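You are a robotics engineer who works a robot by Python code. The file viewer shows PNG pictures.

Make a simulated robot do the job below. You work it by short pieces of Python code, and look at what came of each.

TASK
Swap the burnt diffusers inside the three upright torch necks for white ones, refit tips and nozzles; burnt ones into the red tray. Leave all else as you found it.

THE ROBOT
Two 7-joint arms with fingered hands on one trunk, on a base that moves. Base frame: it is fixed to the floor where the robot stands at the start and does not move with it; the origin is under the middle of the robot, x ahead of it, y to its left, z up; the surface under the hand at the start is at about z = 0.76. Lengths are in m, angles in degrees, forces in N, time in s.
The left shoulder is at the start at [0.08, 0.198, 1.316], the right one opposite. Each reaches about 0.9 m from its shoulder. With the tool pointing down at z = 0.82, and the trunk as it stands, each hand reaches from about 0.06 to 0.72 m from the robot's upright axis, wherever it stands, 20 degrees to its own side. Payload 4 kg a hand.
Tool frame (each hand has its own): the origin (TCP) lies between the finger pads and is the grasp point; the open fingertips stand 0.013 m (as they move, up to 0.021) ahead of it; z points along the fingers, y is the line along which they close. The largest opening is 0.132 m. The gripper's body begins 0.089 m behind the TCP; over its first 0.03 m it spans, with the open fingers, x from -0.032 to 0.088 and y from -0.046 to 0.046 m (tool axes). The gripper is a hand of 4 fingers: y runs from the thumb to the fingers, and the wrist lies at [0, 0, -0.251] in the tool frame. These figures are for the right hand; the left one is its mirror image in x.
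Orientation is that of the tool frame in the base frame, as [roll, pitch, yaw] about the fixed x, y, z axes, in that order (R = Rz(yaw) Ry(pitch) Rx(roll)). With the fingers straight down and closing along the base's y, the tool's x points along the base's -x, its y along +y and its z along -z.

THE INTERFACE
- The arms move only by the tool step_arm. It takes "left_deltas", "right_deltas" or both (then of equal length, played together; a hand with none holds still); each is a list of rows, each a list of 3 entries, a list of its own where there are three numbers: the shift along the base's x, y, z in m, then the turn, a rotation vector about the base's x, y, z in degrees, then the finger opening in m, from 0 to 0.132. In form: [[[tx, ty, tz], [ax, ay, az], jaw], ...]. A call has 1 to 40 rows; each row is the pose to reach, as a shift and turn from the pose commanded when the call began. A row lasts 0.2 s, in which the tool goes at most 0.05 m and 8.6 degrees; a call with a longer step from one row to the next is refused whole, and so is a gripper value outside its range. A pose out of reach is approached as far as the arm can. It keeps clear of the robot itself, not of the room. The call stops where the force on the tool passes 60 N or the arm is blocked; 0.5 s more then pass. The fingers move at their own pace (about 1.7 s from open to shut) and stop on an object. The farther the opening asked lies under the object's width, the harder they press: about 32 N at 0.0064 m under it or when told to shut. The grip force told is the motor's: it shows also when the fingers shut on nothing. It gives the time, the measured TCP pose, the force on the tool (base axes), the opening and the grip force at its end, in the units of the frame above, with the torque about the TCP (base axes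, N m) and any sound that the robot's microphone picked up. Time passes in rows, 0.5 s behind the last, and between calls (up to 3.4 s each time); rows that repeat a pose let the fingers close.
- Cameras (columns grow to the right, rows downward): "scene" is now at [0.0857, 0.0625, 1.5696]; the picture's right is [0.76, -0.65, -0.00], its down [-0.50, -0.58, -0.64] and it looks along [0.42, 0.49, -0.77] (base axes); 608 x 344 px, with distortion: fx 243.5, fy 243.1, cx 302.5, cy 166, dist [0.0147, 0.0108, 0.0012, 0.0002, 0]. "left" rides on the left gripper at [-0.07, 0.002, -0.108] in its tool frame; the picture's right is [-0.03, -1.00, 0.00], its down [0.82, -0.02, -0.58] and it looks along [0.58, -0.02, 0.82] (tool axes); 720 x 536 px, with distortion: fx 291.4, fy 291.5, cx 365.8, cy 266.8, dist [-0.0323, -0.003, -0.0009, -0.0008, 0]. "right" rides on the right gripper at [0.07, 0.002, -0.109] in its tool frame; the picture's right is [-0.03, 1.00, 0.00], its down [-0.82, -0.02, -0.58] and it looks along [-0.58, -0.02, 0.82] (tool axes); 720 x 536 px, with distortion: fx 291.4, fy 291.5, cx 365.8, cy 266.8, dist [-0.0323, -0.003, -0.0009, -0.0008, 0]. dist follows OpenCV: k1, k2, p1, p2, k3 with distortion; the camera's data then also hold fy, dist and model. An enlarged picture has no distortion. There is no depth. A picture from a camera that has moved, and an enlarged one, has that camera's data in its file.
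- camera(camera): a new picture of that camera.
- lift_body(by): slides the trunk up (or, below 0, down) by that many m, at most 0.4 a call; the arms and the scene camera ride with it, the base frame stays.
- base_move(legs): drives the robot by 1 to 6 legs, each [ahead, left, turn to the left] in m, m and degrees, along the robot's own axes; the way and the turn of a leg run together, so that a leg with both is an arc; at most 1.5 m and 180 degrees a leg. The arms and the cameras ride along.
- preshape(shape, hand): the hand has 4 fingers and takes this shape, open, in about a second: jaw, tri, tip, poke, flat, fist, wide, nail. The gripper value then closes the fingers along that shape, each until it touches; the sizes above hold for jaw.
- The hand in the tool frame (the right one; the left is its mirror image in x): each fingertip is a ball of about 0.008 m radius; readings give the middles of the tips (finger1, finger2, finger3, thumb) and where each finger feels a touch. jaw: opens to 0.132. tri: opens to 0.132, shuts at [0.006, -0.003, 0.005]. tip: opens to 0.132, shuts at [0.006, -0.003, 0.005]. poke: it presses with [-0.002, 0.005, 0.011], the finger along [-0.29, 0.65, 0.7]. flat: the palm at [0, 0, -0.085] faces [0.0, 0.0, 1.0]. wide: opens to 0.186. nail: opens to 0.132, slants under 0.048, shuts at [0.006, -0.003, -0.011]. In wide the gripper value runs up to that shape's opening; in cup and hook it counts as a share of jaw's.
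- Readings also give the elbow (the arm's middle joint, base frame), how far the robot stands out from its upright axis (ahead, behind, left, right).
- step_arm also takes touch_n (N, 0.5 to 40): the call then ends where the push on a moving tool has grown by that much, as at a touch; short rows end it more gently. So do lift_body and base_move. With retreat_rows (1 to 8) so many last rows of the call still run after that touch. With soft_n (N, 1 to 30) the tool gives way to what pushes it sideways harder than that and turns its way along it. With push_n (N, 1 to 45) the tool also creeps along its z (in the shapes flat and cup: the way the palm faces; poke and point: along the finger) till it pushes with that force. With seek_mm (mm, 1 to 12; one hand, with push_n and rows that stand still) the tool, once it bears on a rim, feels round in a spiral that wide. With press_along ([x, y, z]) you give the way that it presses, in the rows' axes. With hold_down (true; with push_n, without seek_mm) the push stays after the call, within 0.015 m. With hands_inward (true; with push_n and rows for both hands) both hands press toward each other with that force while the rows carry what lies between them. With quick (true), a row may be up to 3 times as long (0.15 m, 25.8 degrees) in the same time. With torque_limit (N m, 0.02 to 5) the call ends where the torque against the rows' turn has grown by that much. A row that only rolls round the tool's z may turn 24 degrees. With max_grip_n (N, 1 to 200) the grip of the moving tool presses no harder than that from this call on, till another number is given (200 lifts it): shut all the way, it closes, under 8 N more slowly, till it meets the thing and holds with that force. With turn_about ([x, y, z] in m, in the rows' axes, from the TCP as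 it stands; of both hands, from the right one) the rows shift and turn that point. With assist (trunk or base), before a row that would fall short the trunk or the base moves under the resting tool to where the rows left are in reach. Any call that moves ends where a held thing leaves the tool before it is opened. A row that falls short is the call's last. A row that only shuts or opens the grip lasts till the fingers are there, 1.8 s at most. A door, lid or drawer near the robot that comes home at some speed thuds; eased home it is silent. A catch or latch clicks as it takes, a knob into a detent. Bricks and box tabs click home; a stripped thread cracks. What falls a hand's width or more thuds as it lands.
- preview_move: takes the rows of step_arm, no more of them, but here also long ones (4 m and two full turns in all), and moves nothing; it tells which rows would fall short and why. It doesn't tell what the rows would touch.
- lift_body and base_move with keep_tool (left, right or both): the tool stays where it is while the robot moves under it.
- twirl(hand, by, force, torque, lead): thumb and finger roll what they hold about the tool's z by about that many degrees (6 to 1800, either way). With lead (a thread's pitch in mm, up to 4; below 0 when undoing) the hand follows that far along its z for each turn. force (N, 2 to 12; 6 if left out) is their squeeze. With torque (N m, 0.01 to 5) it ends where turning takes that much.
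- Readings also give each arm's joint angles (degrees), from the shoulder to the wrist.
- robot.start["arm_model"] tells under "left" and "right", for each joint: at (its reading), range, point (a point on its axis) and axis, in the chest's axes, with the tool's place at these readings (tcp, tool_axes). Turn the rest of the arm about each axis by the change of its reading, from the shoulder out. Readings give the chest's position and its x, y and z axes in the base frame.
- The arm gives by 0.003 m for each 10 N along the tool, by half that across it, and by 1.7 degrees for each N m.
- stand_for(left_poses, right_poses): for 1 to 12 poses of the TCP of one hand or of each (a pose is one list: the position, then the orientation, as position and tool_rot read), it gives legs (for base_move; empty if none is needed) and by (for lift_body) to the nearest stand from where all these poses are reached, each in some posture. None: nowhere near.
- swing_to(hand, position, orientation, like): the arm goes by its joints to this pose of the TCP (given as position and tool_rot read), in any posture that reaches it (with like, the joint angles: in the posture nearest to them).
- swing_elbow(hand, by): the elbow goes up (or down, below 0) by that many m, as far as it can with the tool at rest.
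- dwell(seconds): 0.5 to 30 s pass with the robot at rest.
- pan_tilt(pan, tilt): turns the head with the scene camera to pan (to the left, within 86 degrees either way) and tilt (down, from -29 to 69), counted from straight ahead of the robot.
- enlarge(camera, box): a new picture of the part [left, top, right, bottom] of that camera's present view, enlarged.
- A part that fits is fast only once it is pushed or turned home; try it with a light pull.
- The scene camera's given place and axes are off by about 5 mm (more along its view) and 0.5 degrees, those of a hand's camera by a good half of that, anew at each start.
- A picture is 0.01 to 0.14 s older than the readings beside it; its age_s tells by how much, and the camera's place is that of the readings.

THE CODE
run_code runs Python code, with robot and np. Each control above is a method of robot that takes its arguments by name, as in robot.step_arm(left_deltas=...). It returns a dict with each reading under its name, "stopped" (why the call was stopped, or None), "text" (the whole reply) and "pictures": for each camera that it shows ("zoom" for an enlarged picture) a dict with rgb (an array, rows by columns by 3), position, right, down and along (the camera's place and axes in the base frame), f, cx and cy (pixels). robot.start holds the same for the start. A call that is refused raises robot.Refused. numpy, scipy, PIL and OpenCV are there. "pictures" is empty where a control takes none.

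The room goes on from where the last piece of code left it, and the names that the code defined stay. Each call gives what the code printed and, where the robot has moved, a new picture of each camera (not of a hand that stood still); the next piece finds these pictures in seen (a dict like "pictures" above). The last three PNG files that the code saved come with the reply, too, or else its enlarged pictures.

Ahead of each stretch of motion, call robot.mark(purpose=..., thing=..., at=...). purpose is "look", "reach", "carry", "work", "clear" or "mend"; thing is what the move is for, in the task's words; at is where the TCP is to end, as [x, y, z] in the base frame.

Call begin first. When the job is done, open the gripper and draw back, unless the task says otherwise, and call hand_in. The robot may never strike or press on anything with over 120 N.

Request:
begin()

```text
The code runs in /workdir/runs/start0.
time_s: 0.0
left_position: [0.378, 0.5109, 0.9865]
left_tool_rot: [-180.0, 0.0, 180.0]
left_ft_force: [0.4, -0.2, 0.3]
left_ft_torque: [-0.02, 0.04, 0.04]
left_opening: 0.1321
left_finger_force: 0.1
left_shape: jaw
left_fingertips: [[-0.0175, 0.0737, 0.0059], [0.0178, 0.0736, 0.0051], [0.0183, -0.0741, 0.0052], [-0.0178, -0.0738, 0.005]]
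left_joint angles: [46.7, -9.2, 79.5, 47.9, 105.8, 164.0, 149.1]
left_elbow: [0.179, 0.3012, 1.1283]
right_position: [0.6173, 0.0063, 0.9862]
right_tool_rot: [-180.0, 0.0, -180.0]
right_ft_force: [0.9, 0.4, 0.0]
right_ft_torque: [-0.02, 0.02, -0.02]
right_opening: 0.132
right_finger_force: 0.0
right_shape: jaw
right_fingertips: [[0.0183, 0.0742, 0.0049], [-0.0183, 0.0738, 0.0053], [-0.0188, -0.074, 0.0048], [0.0183, -0.0748, 0.005]]
right_joint angles: [-20.7, 47.9, 6.7, 62.0, 111.1, 158.1, 41.9]
right_elbow: [0.3429, -0.0982, 1.1362]
trunk travel left (down, up): [-0.725, 0.115]
robot x, y, heading: [0.0016, 0.0002, -0.2]
stands out: [0.679, 0.275, 0.595, 0.283]
chest position: [0.0036, 0.0014, 1.3149]
chest axes: [[1.0, 0.0, -0.0026], [0.0, 1.0, -0.0015], [0.0026, 0.0015, 1.0]]
head pan, tilt: [49.4, 50.0]
at 0 s; pictures: scene, right, left
```

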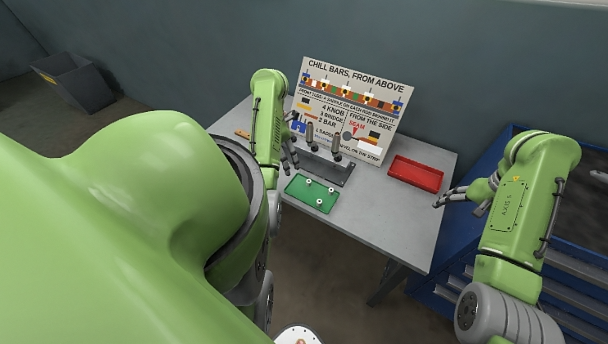

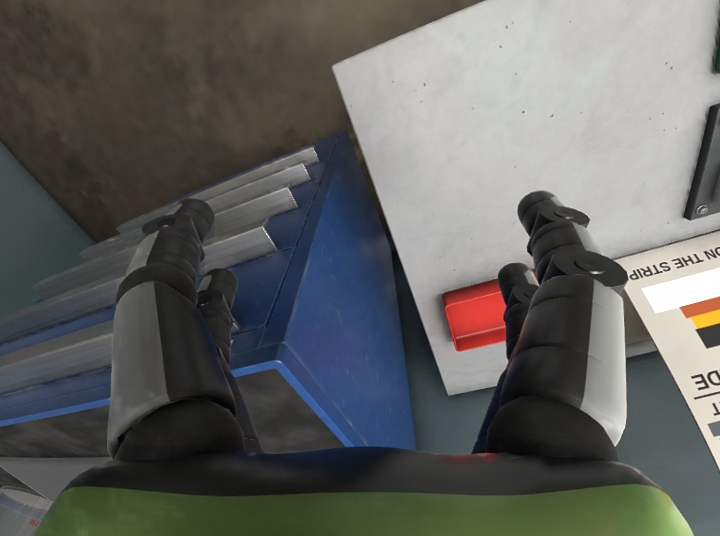

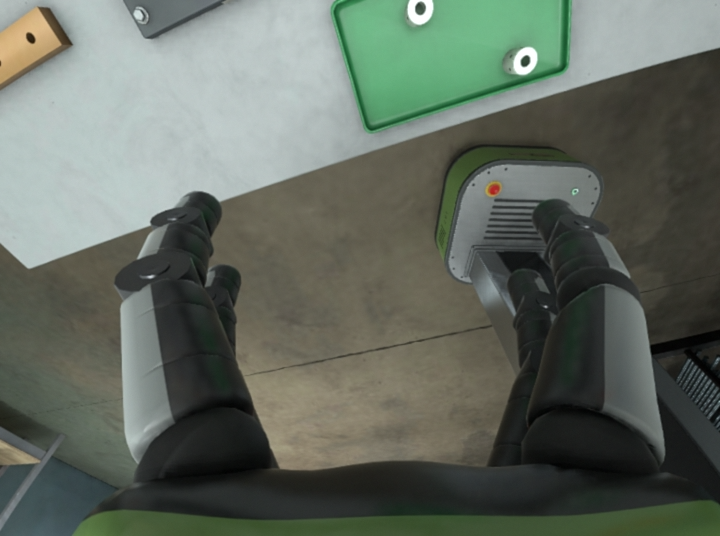

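```python
print(robot.start.keys())
for k,v in robot.start['pictures'].items():
    print(k,{a:b for a,b in v.items() if a!='rgb'})
print(robot.start['arm_model'])
r=robot.enlarge(camera='scene',box=[220,45,460,235])
print(r['text'])
r=robot.enlarge(camera='scene',box=[275,110,375,215])
r=robot.enlarge(camera='scene',box=[285,50,420,170])
```

```text
dict_keys(['stopped', 'text', 'time_s', 'left_position', 'left_tool_rot', 'left_ft_force', 'left_ft_torque', 'left_opening', 'left_finger_force', 'left_shape', 'left_fingertips', 'left_joint angles', 'left_elbow', 'right_position', 'right_tool_rot', 'right_ft_force', 'right_ft_torque', 'right_opening', 'right_finger_force', 'right_shape', 'right_fingertips', 'right_joint angles', 'right_elbow', 'trunk travel left (down, up)', 'robot x, y, heading', 'stands out', 'chest position', 'chest axes', 'head pan, tilt', 'pictures', 'arm_model'])
scene {'position': array([0.0857, 0.0625, 1.5696]), 'right': array([ 0.759, -0.651, -0.001]), 'down': array([-0.5004, -0.5824, -0.6407]), 'along': array([ 0.4165,  0.4868, -0.7678]), 'f': 243.5, 'cx': 302.5, 'cy': 166.0, 'fy': 243.1, 'dist': array([0.0147, 0.0108, 0.0012, 0.0002, 0.    ]), 'model': 'radial', 'age_s': 0.075}
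right {'position': array([0.5483, 0.0083, 1.0953]), 'right': array([ 0.0243,  0.9997, -0.0015]), 'down': array([ 0.8162, -0.0191,  0.5774]), 'along': array([ 0.5772, -0.0152, -0.8165]), 'f': 291.4, 'cx': 365.8, 'cy': 266.8, 'fy': 291.5, 'dist': array([-0.0323, -0.003 , -0.0009, -0.0008,  0.    ]), 'model': 'radial', 'age_s': 0.085}
left {'position': array([0.4461, 0.5138, 1.0942]), 'right': array([ 2.530e-02, -9.997e-01, -7.000e-04]), 'down': array([-0.8155, -0.021 ,  0.5785]), 'along': array([-0.5783, -0.0141, -0.8157]), 'f': 291.4, 'cx': 365.8, 'cy': 266.8, 'fy': 291.5, 'dist': array([-0.0323, -0.003 , -0.0009, -0.0008,  0.    ]), 'model': 'radial', 'age_s': 0.067}
{'left': {'at': [46.67, -9.2, 79.5, 47.85, 105.79, 163.96, 149.08], 'range': [[-107.0, 107.0], [-66.0, 124.0], [-26.0, 95.0], [2.0, 147.0], [-164.0, 164.0], [-164.0, 164.0], [-172.0, 172.0]], 'point': [[0.0763, 0.1955, 0.1007], [0.0766, 0.1956, 0.0006], [0.0586, 0.1763, -0.1652], [0.1755, 0.3002, -0.1874], [0.2462, 0.3752, -0.1728], [0.3714, 0.5081, -0.0744], [0.3717, 0.5082, -0.1444]], 'axis': [[-0.0026, -0.0015, 1.0], [0.7274, -0.6862, 0.0009], [0.7274, -0.6862, 0.0009], [0.7274, -0.6862, 0.0009], [-0.6037, -0.6406, -0.4745], [-0.7451, -0.4459, 0.496], [-0.0044, -0.0021, 1.0]], 'slides': [False, False, False, False, False, False, False], 'tcp': [0.3725, 0.5086, -0.3257], 'tool_axes': [[-1.0, 0.0001, -0.0044], [0.0001, 1.0, 0.0021], [0.0044, 0.0021, -1.0]]}, 'right': {'at': [-20.73, 47.93, 6.67, 61.97, 111.14, 158.11, 41.87], 'range': [[-107.0, 107.0], [-66.0, 124.0], [-26.0, 95.0], [2.0, 147.0], [-164.0, 164.0], [-164.0, 164.0], [-172.0, 172.0]], 'point': [[0.0763, -0.1996, 0.1001], [0.0766, -0.1995, 0.0], [0.1935, -0.1552, -0.1121], [0.3412, -0.0992, -0.1795], [0.4379, -0.0626, -0.1678], [0.6112, 0.0029,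 -0.0744], [0.6115, 0.0031, -0.1444]], 'axis': [[0.0026, 0.0015, -1.0], [0.354, -0.9352, -0.0004], [0.354, -0.9352, -0.0004], [0.354, -0.9352, -0.0004], [0.8353, 0.316, 0.4499], [0.647, 0.579, -0.4961], [0.0044, 0.0021, -1.0]], 'slides': [False, False, False, False, False, False, False], 'tcp': [0.6123, 0.0035, -0.3258], 'tool_axes': [[-1.0, 0.0, -0.0044], [0.0, 1.0, 0.0021], [0.0044, 0.0021, -1.0]]}}
1.82 times; it has an f, cx and cy of its own
at 0 s; pictures: 002_zoom.png, 003_zoom.png, 004_zoom.png
```

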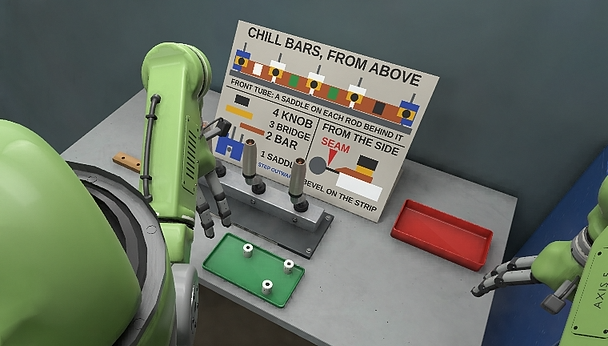

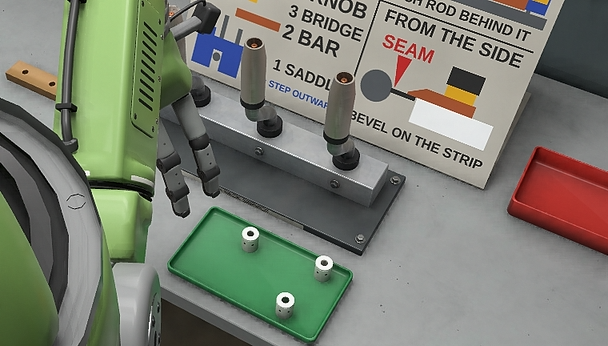

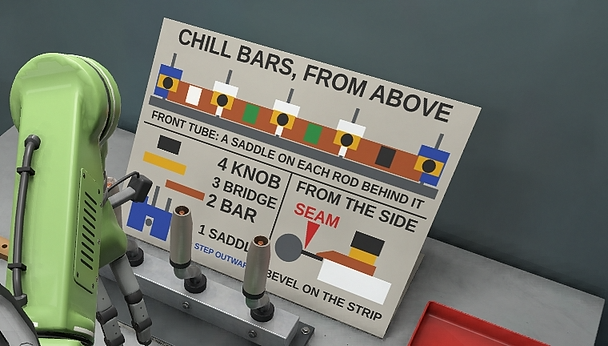

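```python
r=robot.enlarge(camera='scene',box=[295,115,355,175])
z1=r['pictures']['zoom']
print({a:b for a,b in z1.items() if a!='rgb'}, z1['rgb'].shape)
r=robot.enlarge(camera='left',box=[380,0,580,110])
z2=r['pictures']['zoom']
print({a:b for a,b in z2.items() if a!='rgb'}, z2['rgb'].shape)
r=robot.enlarge(camera='left',box=[0,0,240,130])
z3=r['pictures']['zoom']
```

```text
{'position': array([0.0857, 0.0625, 1.5696]), 'right': array([ 0.759, -0.651, -0.001]), 'down': array([-0.5004, -0.5824, -0.6407]), 'along': array([ 0.4165,  0.4868, -0.7678]), 'f': 1400.8, 'cx': 174.6, 'cy': 293.7, 'age_s': 0.075} (346, 608, 3)
{'position': array([0.4461, 0.5138, 1.0942]), 'right': array([ 2.530e-02, -9.997e-01, -7.000e-04]), 'down': array([-0.8155, -0.021 ,  0.5785]), 'along': array([-0.5783, -0.0141, -0.8157]), 'f': 985.2, 'cx': -48.9, 'cy': 1014.3, 'age_s': 0.067} (540, 720, 3)
at 0 s; pictures: 005_zoom.png, 006_zoom.png, 007_zoom.png
```

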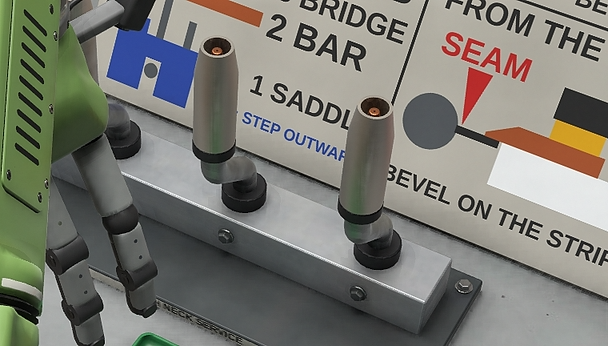

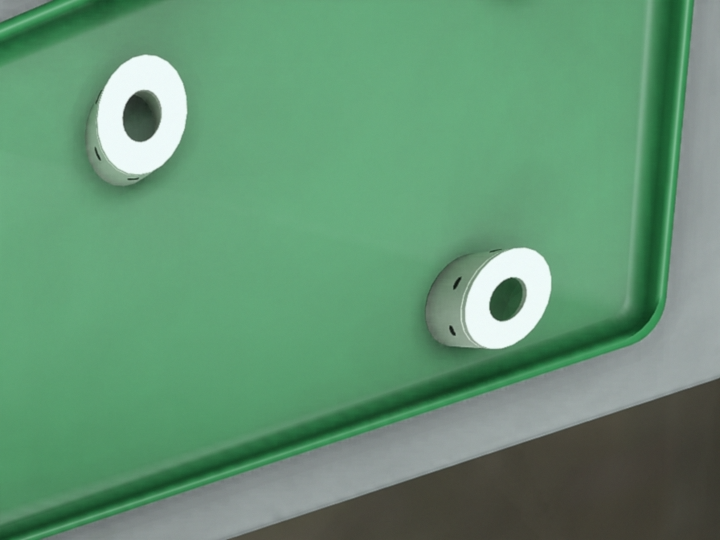

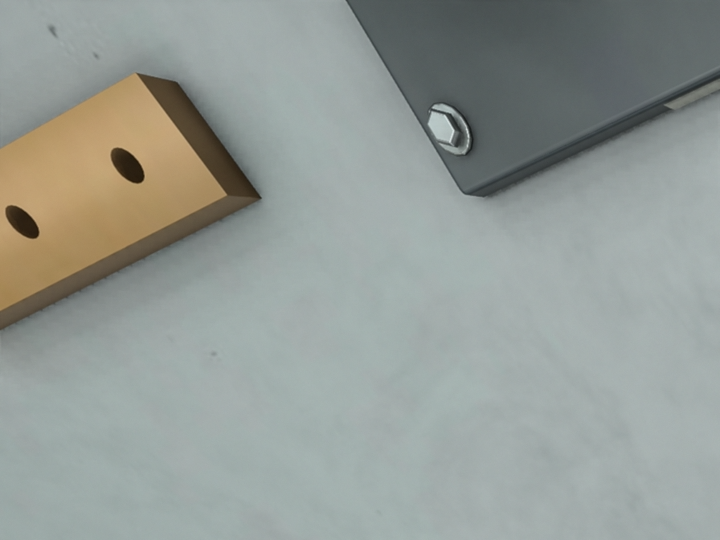

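```python
import cv2
from PIL import Image
from scipy.spatial.transform import Rotation as Rot
np.set_printoptions(precision=4,suppress=True,linewidth=160)
def ray(p,u,v):
    f=p['f'];fy=p.get('fy',f)
    if p.get('dist') is not None:
        K=np.array([[f,0,p['cx']],[0,fy,p['cy']],[0,0,1.]])
        x,y=cv2.undistortPoints(np.array([[[u,v]]],float),K,np.array(p['dist'],float))[0,0]
    else:
        x=(u-p['cx'])/f;y=(v-p['cy'])/fy
    d=np.array(p['along'])+x*np.array(p['right'])+y*np.array(p['down'])
    return np.array(p['position']),d/np.linalg.norm(d)
def onz(p,u,v,z):
    o,d=ray(p,u,v);return o+d*(z-o[2])/d[2]
def proj(p,X):
    X=np.atleast_2d(np.array(X,float))-p['position']
    c=np.stack([X@p['right'],X@p['down'],X@p['along']],1)
    f=p['f'];fy=p.get('fy',f)
    K=np.array([[f,0,p['cx']],[0,fy,p['cy']],[0,0,1.]])
    d=np.array(p['dist'],float) if p.get('dist') is not None else np.zeros(5)
    return cv2.projectPoints(c,np.zeros(3),np.zeros(3),K,d)[0][:,0]
def tri(obs):
    A=np.zeros((3,3));b=np.zeros(3);R=[]
    for p,u,v in obs:
        o,d=ray(p,u,v);M=np.eye(3)-np.outer(d,d);A+=M;b+=M@o;R.append((M,o))
    X=np.linalg.solve(A,b)
    return X,[float(np.linalg.norm(M@(X-o))) for M,o in R]
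S0=robot.start['pictures']
zs1=robot.enlarge(camera='scene',box=[220,45,460,235])['pictures']['zoom']
zs2=robot.enlarge(camera='scene',box=[275,110,375,215])['pictures']['zoom']
print('white',tri([(zs2,285,299),(z2,508,298)]))
print('white',tri([(zs2,250,233),(z2,142,115)]))
print('white3',onz(zs2,323,262,0.78))
for n,(u,v) in dict(tl=(213,208),tr=(352,272),br=(311,345),bl=(167,267)).items(): print('green',n,onz(zs2,u,v,0.77))
print('green from left',onz(S0['left'],367,131,0.77))
print('table corner',onz(S0['left'],29,268,0.76),onz(S0['right'],333,66,0.76),onz(S0['right'],447,395,0.76))
print('table corner tri',tri([(S0['right'],333,66),(S0['scene'],428,274)]),tri([(S0['right'],447,395),(S0['scene'],458,153)]))
for u,v in [(408,200),(492,233),(482,271),(391,233)]: print('red',onz(zs1,u,v,0.785))
print('wood',onz(z3,127,165,0.78),onz(z3,22,222,0.78),onz(z3,260,198,0.76))
print('bolt',onz(z3,445,127,0.77),onz(z1,463,286,0.77),onz(zs2,360,238,0.77))
for u,v in [(377,243),(243,187),(120,135)]: print('neck base',onz(z1,u,v,0.81))
for z in (0.9,0.92,0.94,0.96):
    print(z,onz(z1,375,107,z),onz(z1,216,47,z))
print('placard',onz(zs1,383,222,0.76),onz(zs1,407,173,0.76))
```

```text
white (array([0.4477, 0.3821, 0.7982]), [0.006069346016330281, 0.006069346016330413])
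white (array([0.4782, 0.4755, 0.7993]), [0.006165459343497411, 0.006165459343497362])
white3 [0.5194 0.3998 0.78  ]
green tl [0.4775 0.5537 0.77  ]
green tr [0.541  0.3713 0.77  ]
green br [0.436  0.3336 0.77  ]
green bl [0.3781 0.5206 0.77  ]
green from left [0.3876 0.5112 0.77  ]
table corner [0.1933 1.0097 0.76  ] [ 0.5493 -0.0235  0.76  ] [1.1152 0.1628 0.76  ]
table corner tri (array([ 0.5494, -0.0218,  0.7363]), [0.00397144326006349, 0.003971443260063481]) (array([1.1449, 0.1775, 0.7357]), [0.008077123343336717, 0.00807712334333685])
red [0.8627 0.3402 0.785 ]
red [0.9216 0.1573 0.785 ]
red [0.8113 0.1183 0.785 ]
red [0.7496 0.3051 0.785 ]
wood [0.4677 0.8164 0.78  ] [0.4516 0.8631 0.78  ] [0.4611 0.7941 0.76  ]
bolt [0.481  0.7126 0.77  ] [0.6877 0.4348 0.77  ] [0.5847 0.3996 0.77  ]
neck base [0.6408 0.4846 0.81  ]
neck base [0.6051 0.59   0.81  ]
neck base [0.5704 0.6942 0.81  ]
0.9 [0.6662 0.5248 0.9   ] [0.6245 0.6453 0.9   ]
0.92 [0.6489 0.511  0.92  ] [0.6084 0.6279 0.92  ]
0.94 [0.6316 0.4972 0.94  ] [0.5923 0.6105 0.94  ]
0.96 [0.6142 0.4834 0.96  ] [0.5762 0.5931 0.96  ]
placard [0.7835 0.3455 0.76  ] [0.9654 0.4077 0.76  ]
at 0 s; pictures: 008_zoom.png, 009_zoom.png
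```

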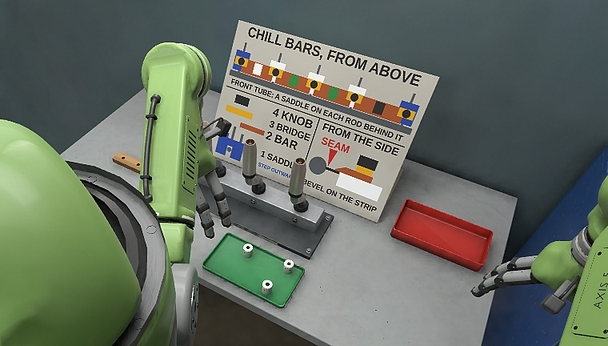

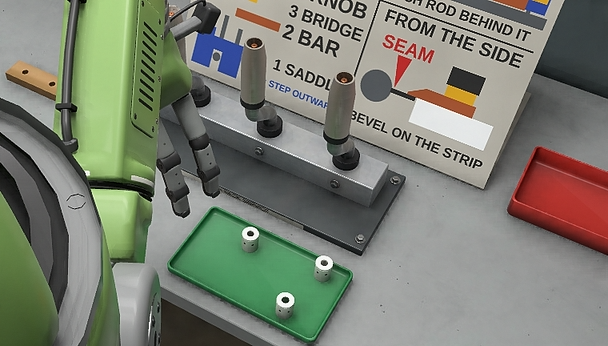

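```python
TH=np.radians(19.0)
U=np.array([np.cos(TH),np.sin(TH),0]);V=np.array([-np.sin(TH),np.cos(TH),0]);Z=np.array([0,0,1.])
def T(u,v,z): return u*U+v*V+z*Z
def iT(X): return np.array([X@U,X@V,X[2]])
def onv(p,u,v,vv):
    o,d=ray(p,u,v);t=(vv-o@V)/(d@V);return o+t*d
def onu(p,u,v,uu):
    o,d=ray(p,u,v);t=(uu-o@U)/(d@U);return o+t*d
b=iT(onz(zs1,383,222,0.76));print('placard br',b,'top',iT(onv(zs1,440,77,b[1])))
for nb,top,low in [((377,243),(375,107),(361,212)),((243,187),(216,47),(215,150))]:
    B=iT(onz(z1,*nb,0.81));print(B,iT(onv(z1,*top,B[1])),iT(onv(z1,*low,B[1])))
# reach test as if standing at u=.23,v=.30
def rel(u,v,z): return [u-0.23,v-0.30,z]
Lp=[rel(0.745,v,z)+[180,0,0] for v in (0.25,0.36,0.47) for z in (0.88,1.05)]+[rel(0.6,0.47,0.81)+[180,0,0]]
Rp=[rel(0.745,v,z)+[180,0,180] for v in (0.25,0.36,0.47) for z in (0.87,1.0)]+[rel(0.85,-0.02,0.78)+[180,0,180],rel(0.85,-0.08,0.78)+[180,0,180],rel(0.55,0.21,0.775)+[180,0,180],rel(0.6,0.31,0.775)+[180,0,180]]
print(robot.stand_for(left_poses=Lp,right_poses=Rp)['text'])
for uv in [(470,147),(560,150),(603,175),(437,250),(450,280)]:
    print(onz(S0['left'],*uv,0.2))
```

```text
placard br [0.8533 0.0715 0.76  ] top [0.8424 0.0715 1.1524]
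[0.7637 0.2495 0.81  ] [0.7168 0.2495 0.9804] [0.7195 0.2495 0.8836]
[0.7642 0.3609 0.81  ] [0.715  0.3609 0.9819] [0.7178 0.3609 0.8879]
legs: [[0.375, -0.225, 0.0], [0.0, 0.0, 60.0]]
by: 0.1
[0.2506 0.2033 0.2   ]
[ 0.253  -0.0699  0.2   ]
[ 0.1848 -0.24    0.2   ]
[-0.1067  0.2424  0.2   ]
[-0.2426  0.1684  0.2   ]
at 0 s; pictures: scene
```

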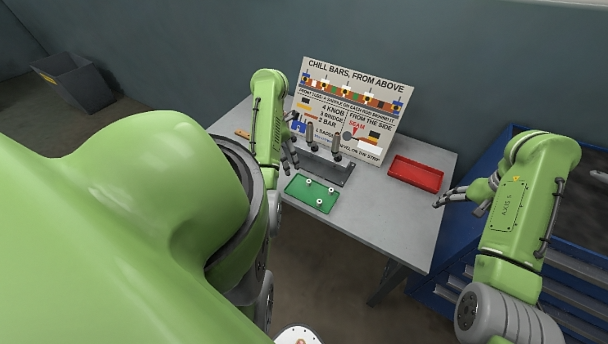

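```python
from scipy.optimize import least_squares
AM=robot.start['arm_model']
def fk(hand,q):
    m=AM[hand];R=np.eye(3);t=np.zeros(3);pts=[]
    for i in range(7):
        a=np.array(m['axis'][i]);a/=np.linalg.norm(a);p=np.array(m['point'][i])
        pts.append(R@p+t)
        Ri=Rot.from_rotvec(a*np.radians(q[i]-m['at'][i])).as_matrix()
        t=t+R@(p-Ri@p);R=R@Ri
    return R@np.array(m['tcp'])+t,R@np.array(m['tool_axes']).T,np.array(pts)
def ik(hand,p,rpy,q0=None,chest=np.array([0.0036,0.0014,1.3149]),w=1e-3):
    m=AM[hand];lo,hi=np.array(m['range']).T
    Rt=Rot.from_euler('xyz',rpy,degrees=True).as_matrix()
    q0=np.array(m['at'] if q0 is None else q0,float)
    def f(q):
        P,R,_=fk(hand,q)
        return np.r_[(P+chest-p)*100,Rot.from_matrix(R@Rt.T).as_rotvec()*20,w*(q-q0)]
    s=least_squares(f,np.clip(q0,lo+1.1,hi-1.1),bounds=(lo+1,hi-1))
    return s.x,np.linalg.norm(s.fun[:3])*10,np.degrees(np.linalg.norm(s.fun[3:6])/20)
def test(us,vs,lift):
    ch=np.array([0.0036,0.0014,1.3149+lift])
    print('--- stand',us,vs,lift)
    for h,yaw,pts in [('left',0,[(0.716,v,z) for v in (0.25,0.36,0.47) for z in (0.93,1.1)]+[(0.6,0.5,0.83),(0.62,0.58,1.05)]),
                      ('right',180,[(0.716,v,z) for v in (0.25,0.36,0.47) for z in (0.91,1.02)]+[(0.85,-0.02,0.78),(0.85,-0.08,0.78),(0.55,0.21,0.775),(0.6,0.31,0.775)])]:
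        for u,v,z in pts:
            q,e,a=ik(h,np.array([u-us,v-vs,z]),[180,0,yaw],q0=[0,30,30,60,110,158,0],chest=ch)
            print(h,(u,v,z),np.round(q),round(e,1),round(a,1))
test(0.21,0.30,0.0)
test(0.21,0.30,0.06)
```

```text
--- stand 0.21 0.3 0.0
left (0.716, 0.25, 0.93) [-30.  20.  27.  70. 107. 163.  47.] 0.0 0.0
left (0.716, 0.25, 1.1) [-30.  19.  88.  11. 107. 163.  47.] 0.0 0.0
left (0.716, 0.36, 0.93) [-18.   2.  49.  67. 107. 163.  35.] 0.0 0.0
left (0.716, 0.36, 1.1) [-18.  12.  94.  11. 107. 163.  35.] 26.7 0.6
left (0.716, 0.47, 0.93) [ -4.  -5.  56.  67. 107. 163.  20.] 0.0 0.0
left (0.716, 0.47, 1.1) [ -4.  -4.  94.  33. 107. 163.  20.] 39.2 6.0
left (0.6, 0.5, 0.83) [  0. -14.  21. 107. 117. 151.  27.] 0.0 0.0
left (0.62, 0.58, 1.05) [ 14. -43.  94.  77. 107. 163.   3.] 24.5 10.0
right (0.716, 0.25, 0.91) [-19.   8.  35.  75. 107. 163.  36.] 0.0 0.0
right (0.716, 0.25, 1.02) [-19.  -3.  85.  35. 107. 163.  36.] 0.0 0.0
right (0.716, 0.36, 0.91) [-31.  25.  16.  75. 112. 157.  53.] 0.0 0.0
right (0.716, 0.36, 1.02) [-31.  14.  67.  37. 107. 163.  48.] 0.0 0.0
right (0.716, 0.47, 0.91) [-41.  40.   9.  57. 129. 136.  79.] 0.0 0.0
right (0.716, 0.47, 1.02) [-41.  39.  31.  48. 107. 163.  57.] 0.0 0.0
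right (0.85, -0.02, 0.78) [ 12.  51.  -4.  31. 151.  95.  49.] 0.0 0.0
right (0.85, -0.08, 0.78) [ 18.  64. -12.  19. 156.  83.  48.] 2.9 0.9
right (0.55, 0.21, 0.775) [-23. -18.  14. 107. 132. 132.  64.] 0.0 0.0
right (0.6, 0.31, 0.775) [-34.  -2.  14.  91. 133. 130.  77.] 0.0 0.0
--- stand 0.21 0.3 0.06
left (0.716, 0.25, 0.93) [-30.  22.  14.  74. 124. 143.  64.] 0.0 0.0
left (0.716, 0.25, 1.1) [-30.  12.  75.  30. 107. 163.  47.] 0.0 0.0
left (0.716, 0.36, 0.93) [-18.  13.  18.  83. 116. 153.  44.] 0.0 0.0
left (0.716, 0.36, 1.1) [-18.  -3.  92.  29. 107. 163.  35.] 0.0 0.0
left (0.716, 0.47, 0.93) [ -4.   7.  22.  86. 113. 156.  27.] 0.0 0.0
left (0.716, 0.47, 1.1) [ -4. -10.  94.  35. 107. 163.  20.] 7.5 1.2
left (0.6, 0.5, 0.83) [  0. -14.  16. 101. 133. 130.  43.] 0.0 0.0
left (0.62, 0.58, 1.05) [ 14. -40.  94.  65. 107. 163.   3.] 4.7 1.7
right (0.716, 0.25, 0.91) [-19.  13.  17.  81. 122. 145.  51.] 0.0 0.0
right (0.716, 0.25, 1.02) [-19.  -1.  63.  56. 107. 163.  36.] 0.0 0.0
right (0.716, 0.36, 0.91) [-31.  23.  13.  70. 129. 136.  70.] 0.0 0.0
right (0.716, 0.36, 1.02) [-31.  16.  43.  58. 107. 163.  48.] 0.0 0.0
right (0.716, 0.47, 0.91) [-41.  40.   6.  51. 139. 120.  90.] 0.0 0.0
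right (0.716, 0.47, 1.02) [-41.  42.  11.  61. 117. 151.  68.] 0.0 0.0
right (0.85, -0.02, 0.78) [ 12.  58. -12.  19. 159.  73.  57.] 10.1 3.0
right (0.85, -0.08, 0.78) [ 18.  59. -12.  19. 160.  71.  52.] 16.8 4.9
right (0.55, 0.21, 0.775) [-23. -17.  12.  98. 142. 115.  75.] 0.0 0.0
right (0.6, 0.31, 0.775) [-34.  -0.  11.  82. 143. 113.  87.] 0.0 0.0
at 0 s; pictures: none, as the robot has not moved
```

```python
def test2(us,vs,lift):
    ch=np.array([0.0036,0.0014,1.3149+lift]);bad=[]
    for h,yaw,pts in [('left',0,[(0.716,v,z) for v in (0.25,0.36,0.47) for z in (0.93,1.09)]+[(0.6,0.5,0.83),(0.66,0.62,1.05)]),
                      ('right',180,[(0.716,v,z) for v in (0.25,0.36,0.47) for z in (0.91,1.04)]+[(0.84,-0.01,0.78),(0.84,-0.07,0.78),(0.55,0.21,0.775),(0.6,0.31,0.775),(0.65,0.05,1.05)])]:
        for u,v,z in pts:
            q,e,a=ik(h,np.array([u-us,v-vs,z]),[180,0,yaw],q0=[0,30,30,60,110,158,0],chest=ch)
            if e>0.5 or a>0.2: bad.append((h[0],u,v,z,round(e,1),round(a,1)))
    print(us,vs,lift,bad)
for us in (0.22,0.25):
    for vs in (0.24,0.28):
        for lift in (0.05,0.08):
            test2(us,vs,lift)
```

```text
0.22 0.24 0.05 [('l', 0.716, 0.36, 1.09, np.float64(9.3), np.float64(1.6)), ('l', 0.716, 0.47, 1.09, np.float64(11.6), np.float64(2.3)), ('r', 0.65, 0.05, 1.05, np.float64(7.8), np.float64(2.7))]
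0.22 0.24 0.08 [('r', 0.84, -0.01, 0.78, np.float64(2.9), np.float64(0.9)), ('r', 0.84, -0.07, 0.78, np.float64(6.6), np.float64(1.9))]
0.22 0.28 0.05 [('l', 0.716, 0.36, 1.09, np.float64(4.8), np.float64(0.7)), ('l', 0.716, 0.47, 1.09, np.float64(12.1), np.float64(2.4)), ('l', 0.66, 0.62, 1.05, np.float64(1.4), np.float64(0.4)), ('r', 0.84, -0.07, 0.78, np.float64(2.6), np.float64(0.8)), ('r', 0.65, 0.05, 1.05, np.float64(7.7), np.float64(2.7))]
0.22 0.28 0.08 [('r', 0.84, -0.01, 0.78, np.float64(5.1), np.float64(1.5)), ('r', 0.84, -0.07, 0.78, np.float64(10.5), np.float64(3.0))]
0.25 0.24 0.05 [('l', 0.716, 0.25, 1.09, np.float64(6.5), np.float64(1.0)), ('l', 0.716, 0.36, 1.09, np.float64(17.7), np.float64(5.0)), ('l', 0.716, 0.47, 1.09, np.float64(18.6), np.float64(5.6)), ('l', 0.66, 0.62, 1.05, np.float64(3.7), np.float64(1.1)), ('r', 0.65, 0.05, 1.05, np.float64(9.5), np.float64(3.8))]
0.25 0.24 0.08 [('l', 0.716, 0.36, 1.09, np.float64(4.4), np.float64(1.1)), ('l', 0.716, 0.47, 1.09, np.float64(6.0), np.float64(1.6))]
0.25 0.28 0.05 [('l', 0.716, 0.36, 1.09, np.float64(15.7), np.float64(3.9)), ('l', 0.716, 0.47, 1.09, np.float64(18.7), np.float64(5.7)), ('l', 0.66, 0.62, 1.05, np.float64(6.6), np.float64(2.2)), ('r', 0.65, 0.05, 1.05, np.float64(9.4), np.float64(3.7))]
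0.25 0.28 0.08 [('l', 0.716, 0.36, 1.09, np.float64(1.4), np.float64(0.3)), ('l', 0.716, 0.47, 1.09, np.float64(6.3), np.float64(1.7))]
at 0 s; pictures: none, as the robot has not moved
```

```python
from scipy.interpolate import CubicSpline, PchipInterpolator
LAST=robot.start
def upd(r):
    global LAST
    if 'left_position' in r: LAST=r
    return r
def pose(h,r=None):
    r=r or LAST
    return np.array(r[h+'_position'],float),Rot.from_euler('xyz',r[h+'_tool_rot'],degrees=True)
def show(r,hands=('left','right')):
    print('t',r.get('time_s'),'stopped',r.get('stopped'))
    for h in hands:
        print(' ',h,np.array(r[h+'_position']),r[h+'_tool_rot'],'F',r[h+'_ft_force'],'M',r[h+'_ft_torque'],'open',r[h+'_opening'],'grip',r[h+'_finger_force'])
def down(yaw,lean=None):
    R=Rot.from_euler('xyz',[180,0,yaw],degrees=True)
    return R if lean is None else Rot.from_rotvec(np.radians(lean))*R
def mkrows(h,wps,R=None,jaw=None,jaw0=None,vmax=0.04,wmax=7.5,n=None,rotvec=None,rad=0.03):
    """rows along a corner-rounded polyline through absolute waypoints, with eased start and stop"""
    p0,R0=pose(h)
    P=[p0]+[np.array(w,float) for w in wps]
    pts=[P[0]]
    for i in range(1,len(P)-1):
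        a,b,c=P[i-1],P[i],P[i+1]
        la,lc=np.linalg.norm(b-a),np.linalg.norm(c-b)
        ra=min(rad,la*(0.95 if i==1 else 0.5));rc=min(rad,lc*(0.95 if i==len(P)-2 else 0.5))
        A=b+(a-b)/max(la,1e-9)*ra;C=b+(c-b)/max(lc,1e-9)*rc
        for t in np.linspace(0,1,12): pts.append((1-t)**2*A+2*t*(1-t)*b+t*t*C)
    pts.append(P[-1]);pts=np.array(pts)
    s=np.r_[0,np.cumsum(np.linalg.norm(np.diff(pts,axis=0),axis=1))];L=s[-1]
    rv=np.zeros(3) if R is None else np.degrees((R*R0.inv()).as_rotvec())
    if rotvec is not None: rv=np.array(rotvec,float)
    k=0.25
    def ease(t):
        v=1/(1-k)
        return v*t*t/(2*k) if t<k else (1-v*(1-t)**2/(2*k) if t>1-k else v*(t-k/2))
    if n is None: n=int(max(2,np.ceil(max(L/vmax,np.linalg.norm(rv)/wmax)/(1-k))))
    if jaw is None: jaw=JAW[h]
    if jaw0 is None: jaw0=jaw
    rows=[]
    for i in range(1,n+1):
        e=ease(i/n)
        p=np.array([np.interp(e*L,s,pts[:,j]) for j in range(3)]) if L>1e-9 else p0
        rows.append([(p-p0).tolist(),(rv*e).tolist(),float(jaw0+(jaw-jaw0)*e)])
    return rows
JAW={'left':0.132,'right':0.132}
def step(left=None,right=None,quiet=False,**kw):
    a={}
    if left is not None and right is not None:
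        n=max(len(left),len(right))
        left=left+[left[-1]]*(n-len(left));right=right+[right[-1]]*(n-len(right))
    if left is not None: a['left_deltas']=left
    if right is not None: a['right_deltas']=right
    r=upd(robot.step_arm(**a,**kw))
    if left is not None: JAW['left']=left[-1][2]
    if right is not None: JAW['right']=right[-1][2]
    if not quiet: show(r,[h for h,x in (('left',left),('right',right)) if x is not None])
    return r
robot.mark(purpose='reach',thing='torch necks',at=[0.38,0.32,1.056])
r=upd(robot.lift_body(by=0.07));show(r)
Lr=mkrows('left',[[0.38,0.32,1.056]],rotvec=[0,0,-180],wmax=8.4)
Rr=mkrows('right',[[0.40,-0.24,1.056]],n=len(Lr))
print(len(Lr),robot.preview_move(left_deltas=Lr,right_deltas=Rr)['text'])
```

```text
t 1.4 stopped None
  left [0.3768 0.5117 1.0555] [-179.9, -0.1, 180.0] F [0.4, -0.6, -0.1] M [-0.02, 0.01, 0.01] open 0.1321 grip 0.1
  right [0.6177 0.0068 1.0556] [-179.9, -0.1, -180.0] F [-0.4, -0.1, 0.5] M [0.01, 0.02, -0.01] open 0.132 grip 0.1
29 left hand would fall short: row 19, 20, 21, 22, 23, 24, 25, 26, 27, 28, 29 (row 19: joint 3, 6 at its end (1 is at the shoulder); short by 0.007 m and 6.0 degrees; no clear posture reaches the last pose from here; it does with the base -0.071 m ahead and 0.071 to the left; it does with the tool turned by [11.0, -11.0, 0.0] degrees about the base axes; with assist the robot looks for a place from which the rows are in reach)
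right hand would fall short: row 23, 24, 25, 26, 27, 28, 29 (row 23: joint 3, 6 at its end (1 is at the shoulder); short by 0.014 m and 0.0 degrees; no clear posture reaches the last pose from here; it does with the base -0.071 m ahead and 0.071 to the left; it does with the tool turned by [-15.0, 0.0, 0.0] degrees about the base axes; with assist the robot looks for a place from which the rows are in reach)
left fingertips at the last pose, as now bent (base frame): [[0.362, 0.245, 1.053], [0.398, 0.245, 1.053], [0.398, 0.393, 1.053], [0.362, 0.393, 1.053]]
right fingertips at the last pose, as now bent (base frame): [[0.38, -0.168, 1.053], [0.416, -0.168, 1.053], [0.416, -0.316, 1.053], [0.38, -0.316, 1.053]]
at 1 s; pictures: scene, right, left
```

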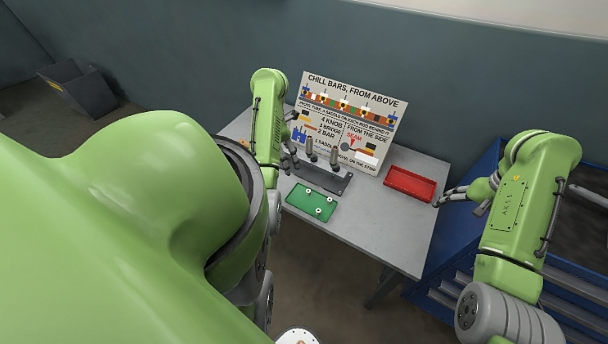

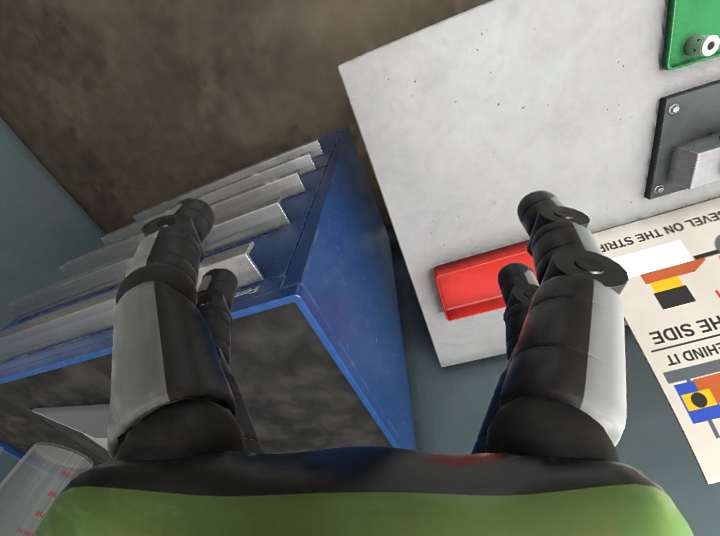

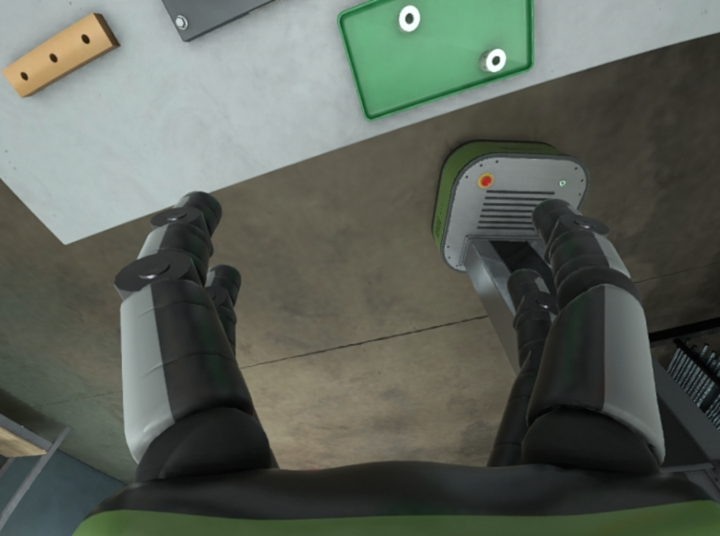

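```python
S1=dict(seen)
Lr=mkrows('left',[[0.42,0.40,1.05]],rotvec=[0,0,-180],wmax=8.4)
Rr=mkrows('right',[[0.44,-0.29,1.04]],n=len(Lr))
pv=robot.preview_move(left_deltas=Lr,right_deltas=Rr);print(pv['text']);print(pv.keys())
```

```text
every row is in reach
left fingertips at the last pose, as now bent (base frame): [[0.402, 0.325, 1.047], [0.438, 0.325, 1.047], [0.438, 0.473, 1.047], [0.402, 0.473, 1.047]]
right fingertips at the last pose, as now bent (base frame): [[0.42, -0.218, 1.037], [0.456, -0.218, 1.037], [0.456, -0.366, 1.037], [0.42, -0.366, 1.037]]
dict_keys(['stopped', 'text', 'every row is in reach', 'left fingertips at the last pose, as now bent (base frame)', 'right fingertips at the last pose, as now bent (base frame)', 'pictures'])
at 1 s; pictures: scene
```

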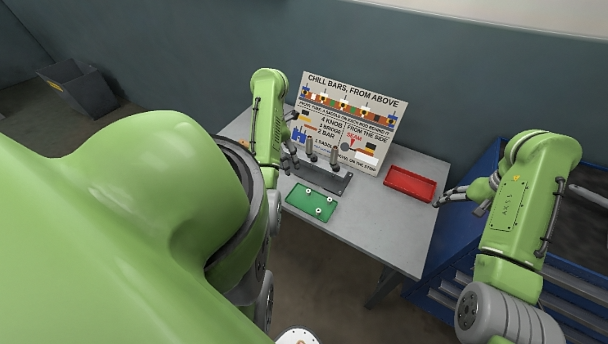

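```python
robot.mark(purpose='reach',thing='torch necks',at=T(0.655,0.66,1.05).tolist())
r=step(Lr,Rr)
r=upd(robot.base_move(legs=[[0.188,0.296,19.2]]));show(r);print(r['robot x, y, heading'])
r=upd(robot.pan_tilt(pan=5,tilt=55));print(r['text'])
```

```text
t 8.3 stopped None
  left [0.4192 0.3989 1.0538] [179.9, 0.3, 0.2] F [-0.6, -0.4, -0.2] M [-0.01, 0.02, -0.01] open 0.1321 grip 0.0
  right [ 0.4392 -0.2906  1.0421] [-179.9, -0.1, -180.0] F [-0.7, 0.9, -0.3] M [-0.03, 0.0, -0.01] open 0.132 grip 0.0
t 10.4 stopped None
  left [0.4103 0.8372 1.051 ] [180.0, 0.2, 18.5] F [0.5, 0.3, 0.0] M [-0.05, 0.01, -0.01] open 0.1321 grip 0.0
  right [0.6487 0.1902 1.0424] [-179.7, -0.2, -161.2] F [-0.1, 0.8, -0.2] M [-0.03, 0.05, 0.0] open 0.132 grip 0.0
[0.1403, 0.3218, 18.8]
time_s: 11.9
left_position: [0.4078, 0.8352, 1.0505]
left_tool_rot: [-179.9, 0.2, 18.4]
left_ft_force: [0.2, 0.1, -0.9]
left_ft_torque: [0.0, 0.02, 0.03]
left_opening: 0.1321
left_finger_force: 0.0
left_shape: jaw
left_fingertips: [[-0.0175, 0.0737, 0.0059], [0.0178, 0.0736, 0.0051], [0.0183, -0.0741, 0.0052], [-0.0178, -0.0738, 0.005]]
left_joint angles: [30.6, -23.2, 91.7, 47.6, 112.0, 157.0, -8.7]
left_elbow: [0.2154, 0.6139, 1.2025]
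right_position: [0.6485, 0.188, 1.0417]
right_tool_rot: [-179.8, -0.1, -161.3]
right_ft_force: [-1.1, 0.0, 0.4]
right_ft_torque: [-0.04, 0.02, 0.01]
right_opening: 0.132
right_finger_force: 0.1
right_shape: jaw
right_fingertips: [[0.0183, 0.0742, 0.0049], [-0.0183, 0.0738, 0.0053], [-0.0188, -0.074, 0.0048], [0.0183, -0.0748, 0.005]]
right_joint angles: [14.7, -30.5, 91.9, 54.9, 111.5, 157.6, 6.9]
right_elbow: [0.3567, 0.1651, 1.1898]
trunk travel left (down, up): [-0.794, 0.046]
robot x, y, heading: [0.1403, 0.3218, 18.8]
stands out: [0.49, 0.275, 0.482, 0.374]
chest position: [0.141, 0.3231, 1.3852]
chest axes: [[0.9471, 0.3209, -0.0017], [-0.3209, 0.9471, -0.0004], [0.0015, 0.0009, 1.0]]
head pan, tilt: [5.0, 55.0]
at 12 s; pictures: scene, right, left
```

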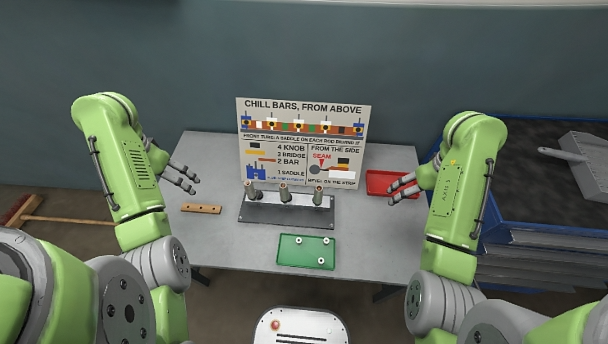

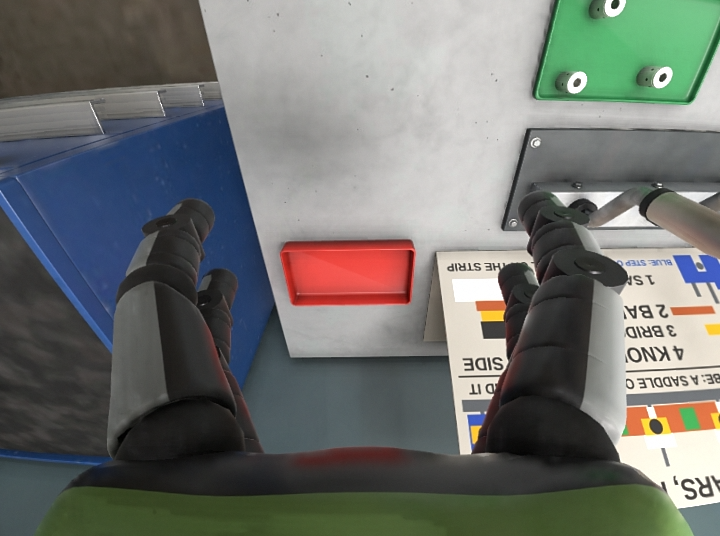

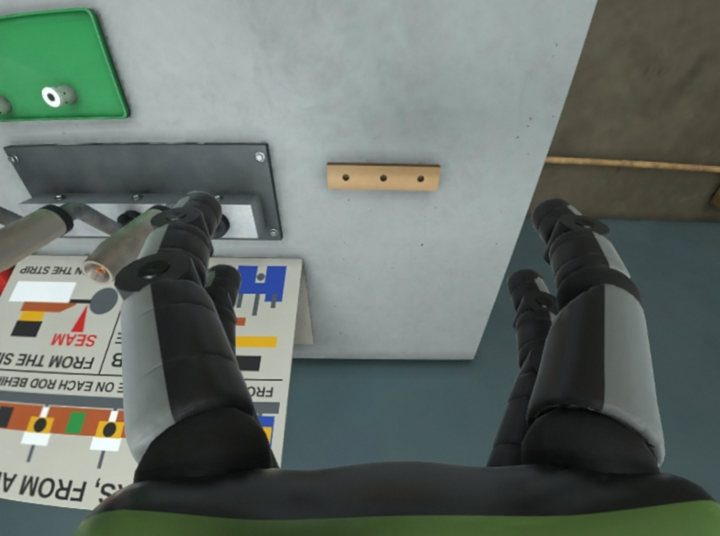

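```python
S2=dict(seen)
def zoom(cam,box):
    return robot.enlarge(camera=cam,box=[int(round(b)) for b in box])['pictures']['zoom']
a1=zoom('scene',[230,170,345,235])
a2=zoom('left',[0,170,240,330])
a3=zoom('right',[490,110,720,290])
```

```text
at 12 s; pictures: 021_zoom.png, 022_zoom.png, 023_zoom.png
```

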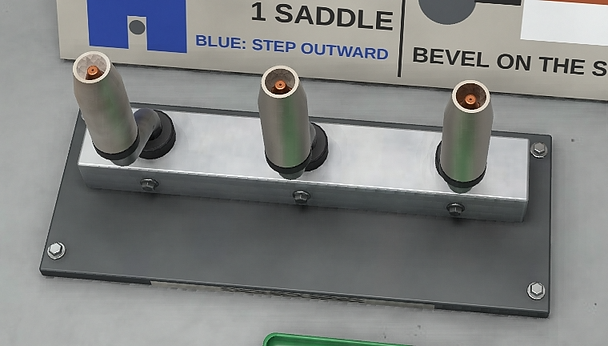

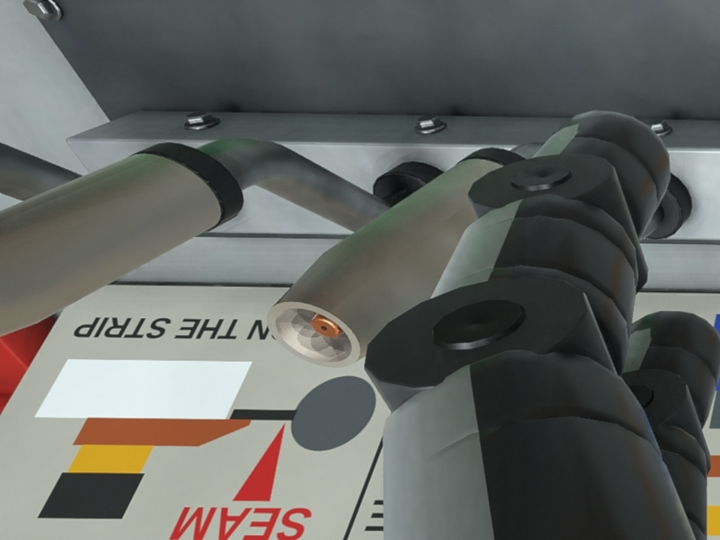

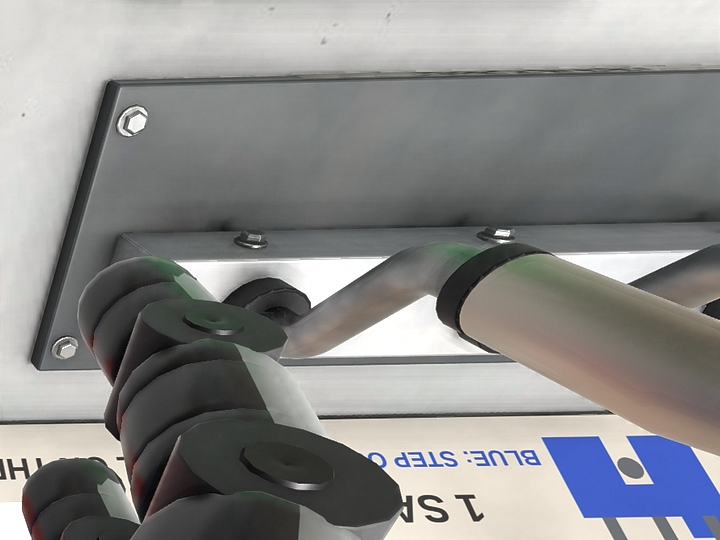

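```python
X,e=tri([(a1,93,68),(a2,315,334)]);print('A top',X,iT(X),e)
for n,uv,uv0 in [('B',(281,80),(216,47)),('C',(471,95),(375,107))]:
    X2,e=tri([(a1,*uv),(z1,*uv0)]);print(n,X2,iT(X2),e,iT(onz(a1,*uv,X[2])))
X,e=tri([(a1,536,291),(a3,134,121),(S2['left'],13,158)]);print('bolt fr',iT(X),e)
X,e=tri([(a3,134,121),(S2['left'],13,158)]);print('bolt fr hands',iT(X),e)
X,e=tri([(a1,56,250),(S2['left'],260,156)]);print('bolt fl',iT(X),e)
X,e=tri([(S2['right'],660,76),(S2['left'],51,96)]);print('white',iT(X),e)
a4=zoom('scene',[268,222,345,275])
a5=zoom('right',[540,0,700,110])
a6=zoom('scene',[250,210,320,240])
```

```text
A top [0.5208 0.6697 0.9957] [0.7104 0.4637 0.9957] [0.0008996579389540483, 0.0008996579389542508]
B [0.5594 0.5714 0.9843] [0.7149 0.3581 0.9843] [0.0025633172238040645, 0.002563317223804062] [0.7104 0.3548 0.9957]
C [0.5953 0.4664 0.9841] [0.7147 0.2472 0.9841] [0.001789878083386962, 0.0017898780833870212] [0.7095 0.2462 0.9957]
bolt fr [0.688  0.181  0.7708] [0.006317180679442238, 0.004561582944470177, 0.003626988069435107]
bolt fr hands [0.6887 0.176  0.7714] [0.0008776216135816424, 0.0008776216135814845]
bolt fl [0.6845 0.524  0.7828] [0.0008028742751701143, 0.0008028742751701613]
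white [0.6156 0.2895 0.7851] [0.00093925149937945, 0.0009392514993796813]
at 12 s; pictures: 024_zoom.png, 025_zoom.png, 026_zoom.png
```

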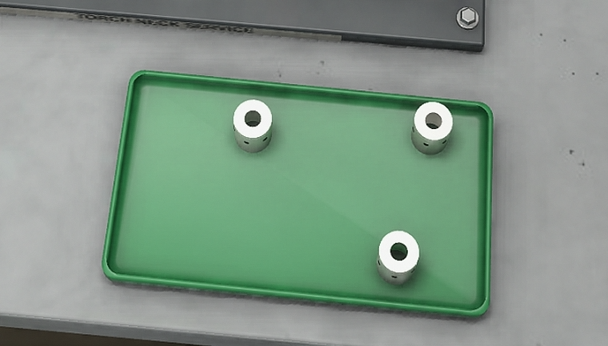

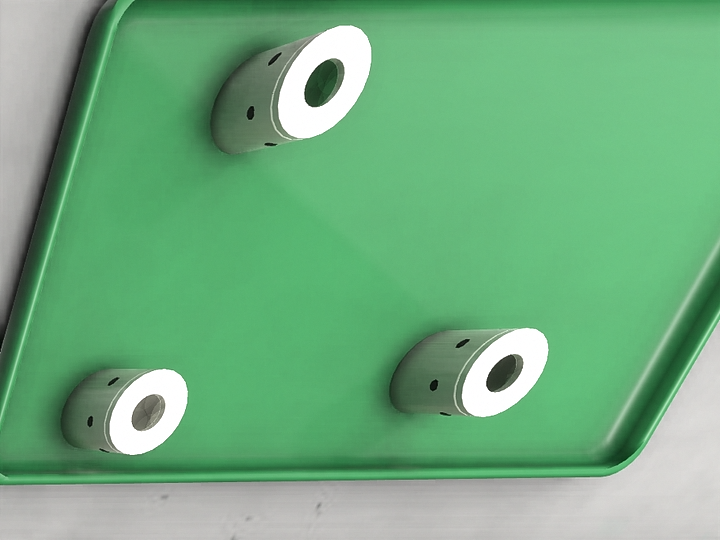

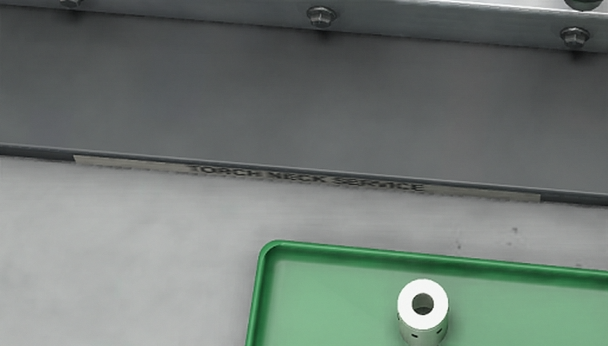

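```python
def size(p,uv1,uv2,z): return np.linalg.norm(onz(p,*uv1,z)-onz(p,*uv2,z))
print('nozzle top OD',size(a1,(261,80),(300,81),0.99),'body',size(a1,(260,125),(308,125),0.95))
print('white OD',size(a4,(233,118),(272,119),0.785),'ID',size(a4,(245,118),(261,119),0.785))
for uv in [(503,372),(148,412),(324,83)]: print('white',iT(onz(a5,*uv,0.785)))
for uv in [(253,119),(433,120),(399,251)]: print('white scene',iT(onz(a4,*uv,0.785)))
print('collar',iT(onv(a3,492,300,0.246)),iT(onu(a3,492,300,0.712)),iT(onv(a2,190,190,0.356)),iT(onu(a2,190,190,0.712)))
for uv in [(283,243),(413,241),(412,304),(292,305)]: print('red',iT(onz(S2['right'],*uv,0.785)))
for uv in [(437,253),(459,453)]: print('placard',iT(onz(S2['right'],*uv,0.76)),iT(onv(S2['right'],*uv,0.07)))
NA=T(0.712,0.464,0.99)
robot.mark(purpose='reach',thing='nozzle of the left torch neck',at=(NA-[0,0,0.03]).tolist())
r=upd(robot.preshape(shape='tri',hand='left'));print(r['text'])
```

```text
nozzle top OD 0.022505712189274645 body 0.028716787480724596
white OD 0.020792648226169427 ID 0.008547037166385963
white [0.6177 0.2931 0.785 ]
white [0.6242 0.1965 0.785 ]
white [0.5556 0.2128 0.785 ]
white scene [0.6152 0.3016 0.785 ]
white scene [0.6226 0.206  0.785 ]
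white scene [0.5541 0.2214 0.785 ]
collar [0.7225 0.246  0.896 ] [0.712  0.2213 0.9187] [0.7126 0.356  0.9125] [0.712  0.3574 0.9137]
red [ 0.8165 -0.1605  0.785 ]
red [0.8188 0.0285 0.785 ]
red [0.9418 0.0346 0.785 ]
red [ 0.9382 -0.1691  0.785 ]
placard [0.8566 0.0724 0.76  ] [0.8509 0.07   0.7688]
placard [1.5949 0.2255 0.76  ] [0.9978 0.07   0.9957]
time_s: 12.8
left_position: [0.4077, 0.8349, 1.0507]
left_tool_rot: [-179.9, 0.2, 18.4]
left_ft_force: [0.7, -0.6, 0.0]
left_ft_torque: [-0.01, 0.05, -0.04]
left_opening: 0.1321
left_finger_force: 0.1
left_shape: tri
left_fingertips: [[-0.0175, 0.0737, 0.0059], [0.0178, 0.0736, 0.0051], [0.0183, -0.0741, 0.0052], [-0.0178, -0.0738, 0.005]]
left_joint angles: [30.6, -23.1, 91.7, 47.6, 112.0, 157.0, -8.7]
left_elbow: [0.2154, 0.6139, 1.2025]
right_position: [0.6484, 0.1877, 1.0417]
right_tool_rot: [-179.8, -0.1, -161.3]
right_ft_force: [0.3, 0.1, 0.8]
right_ft_torque: [0.02, 0.01, -0.04]
right_opening: 0.132
right_finger_force: 0.1
right_shape: jaw
right_fingertips: [[0.0183, 0.0742, 0.0049], [-0.0183, 0.0738, 0.0053], [-0.0188, -0.074, 0.0048], [0.0183, -0.0748, 0.005]]
right_joint angles: [14.7, -30.5, 91.9, 54.9, 111.5, 157.6, 6.9]
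right_elbow: [0.3567, 0.1651, 1.1898]
trunk travel left (down, up): [-0.794, 0.046]
robot x, y, heading: [0.1403, 0.3218, 18.8]
stands out: [0.49, 0.275, 0.482, 0.374]
chest position: [0.1409, 0.3227, 1.3852]
chest axes: [[0.9471, 0.3209, -0.0015], [-0.3209, 0.9471, -0.0002], [0.0014, 0.0007, 1.0]]
head pan, tilt: [5.0, 55.0]
at 13 s; pictures: scene
```

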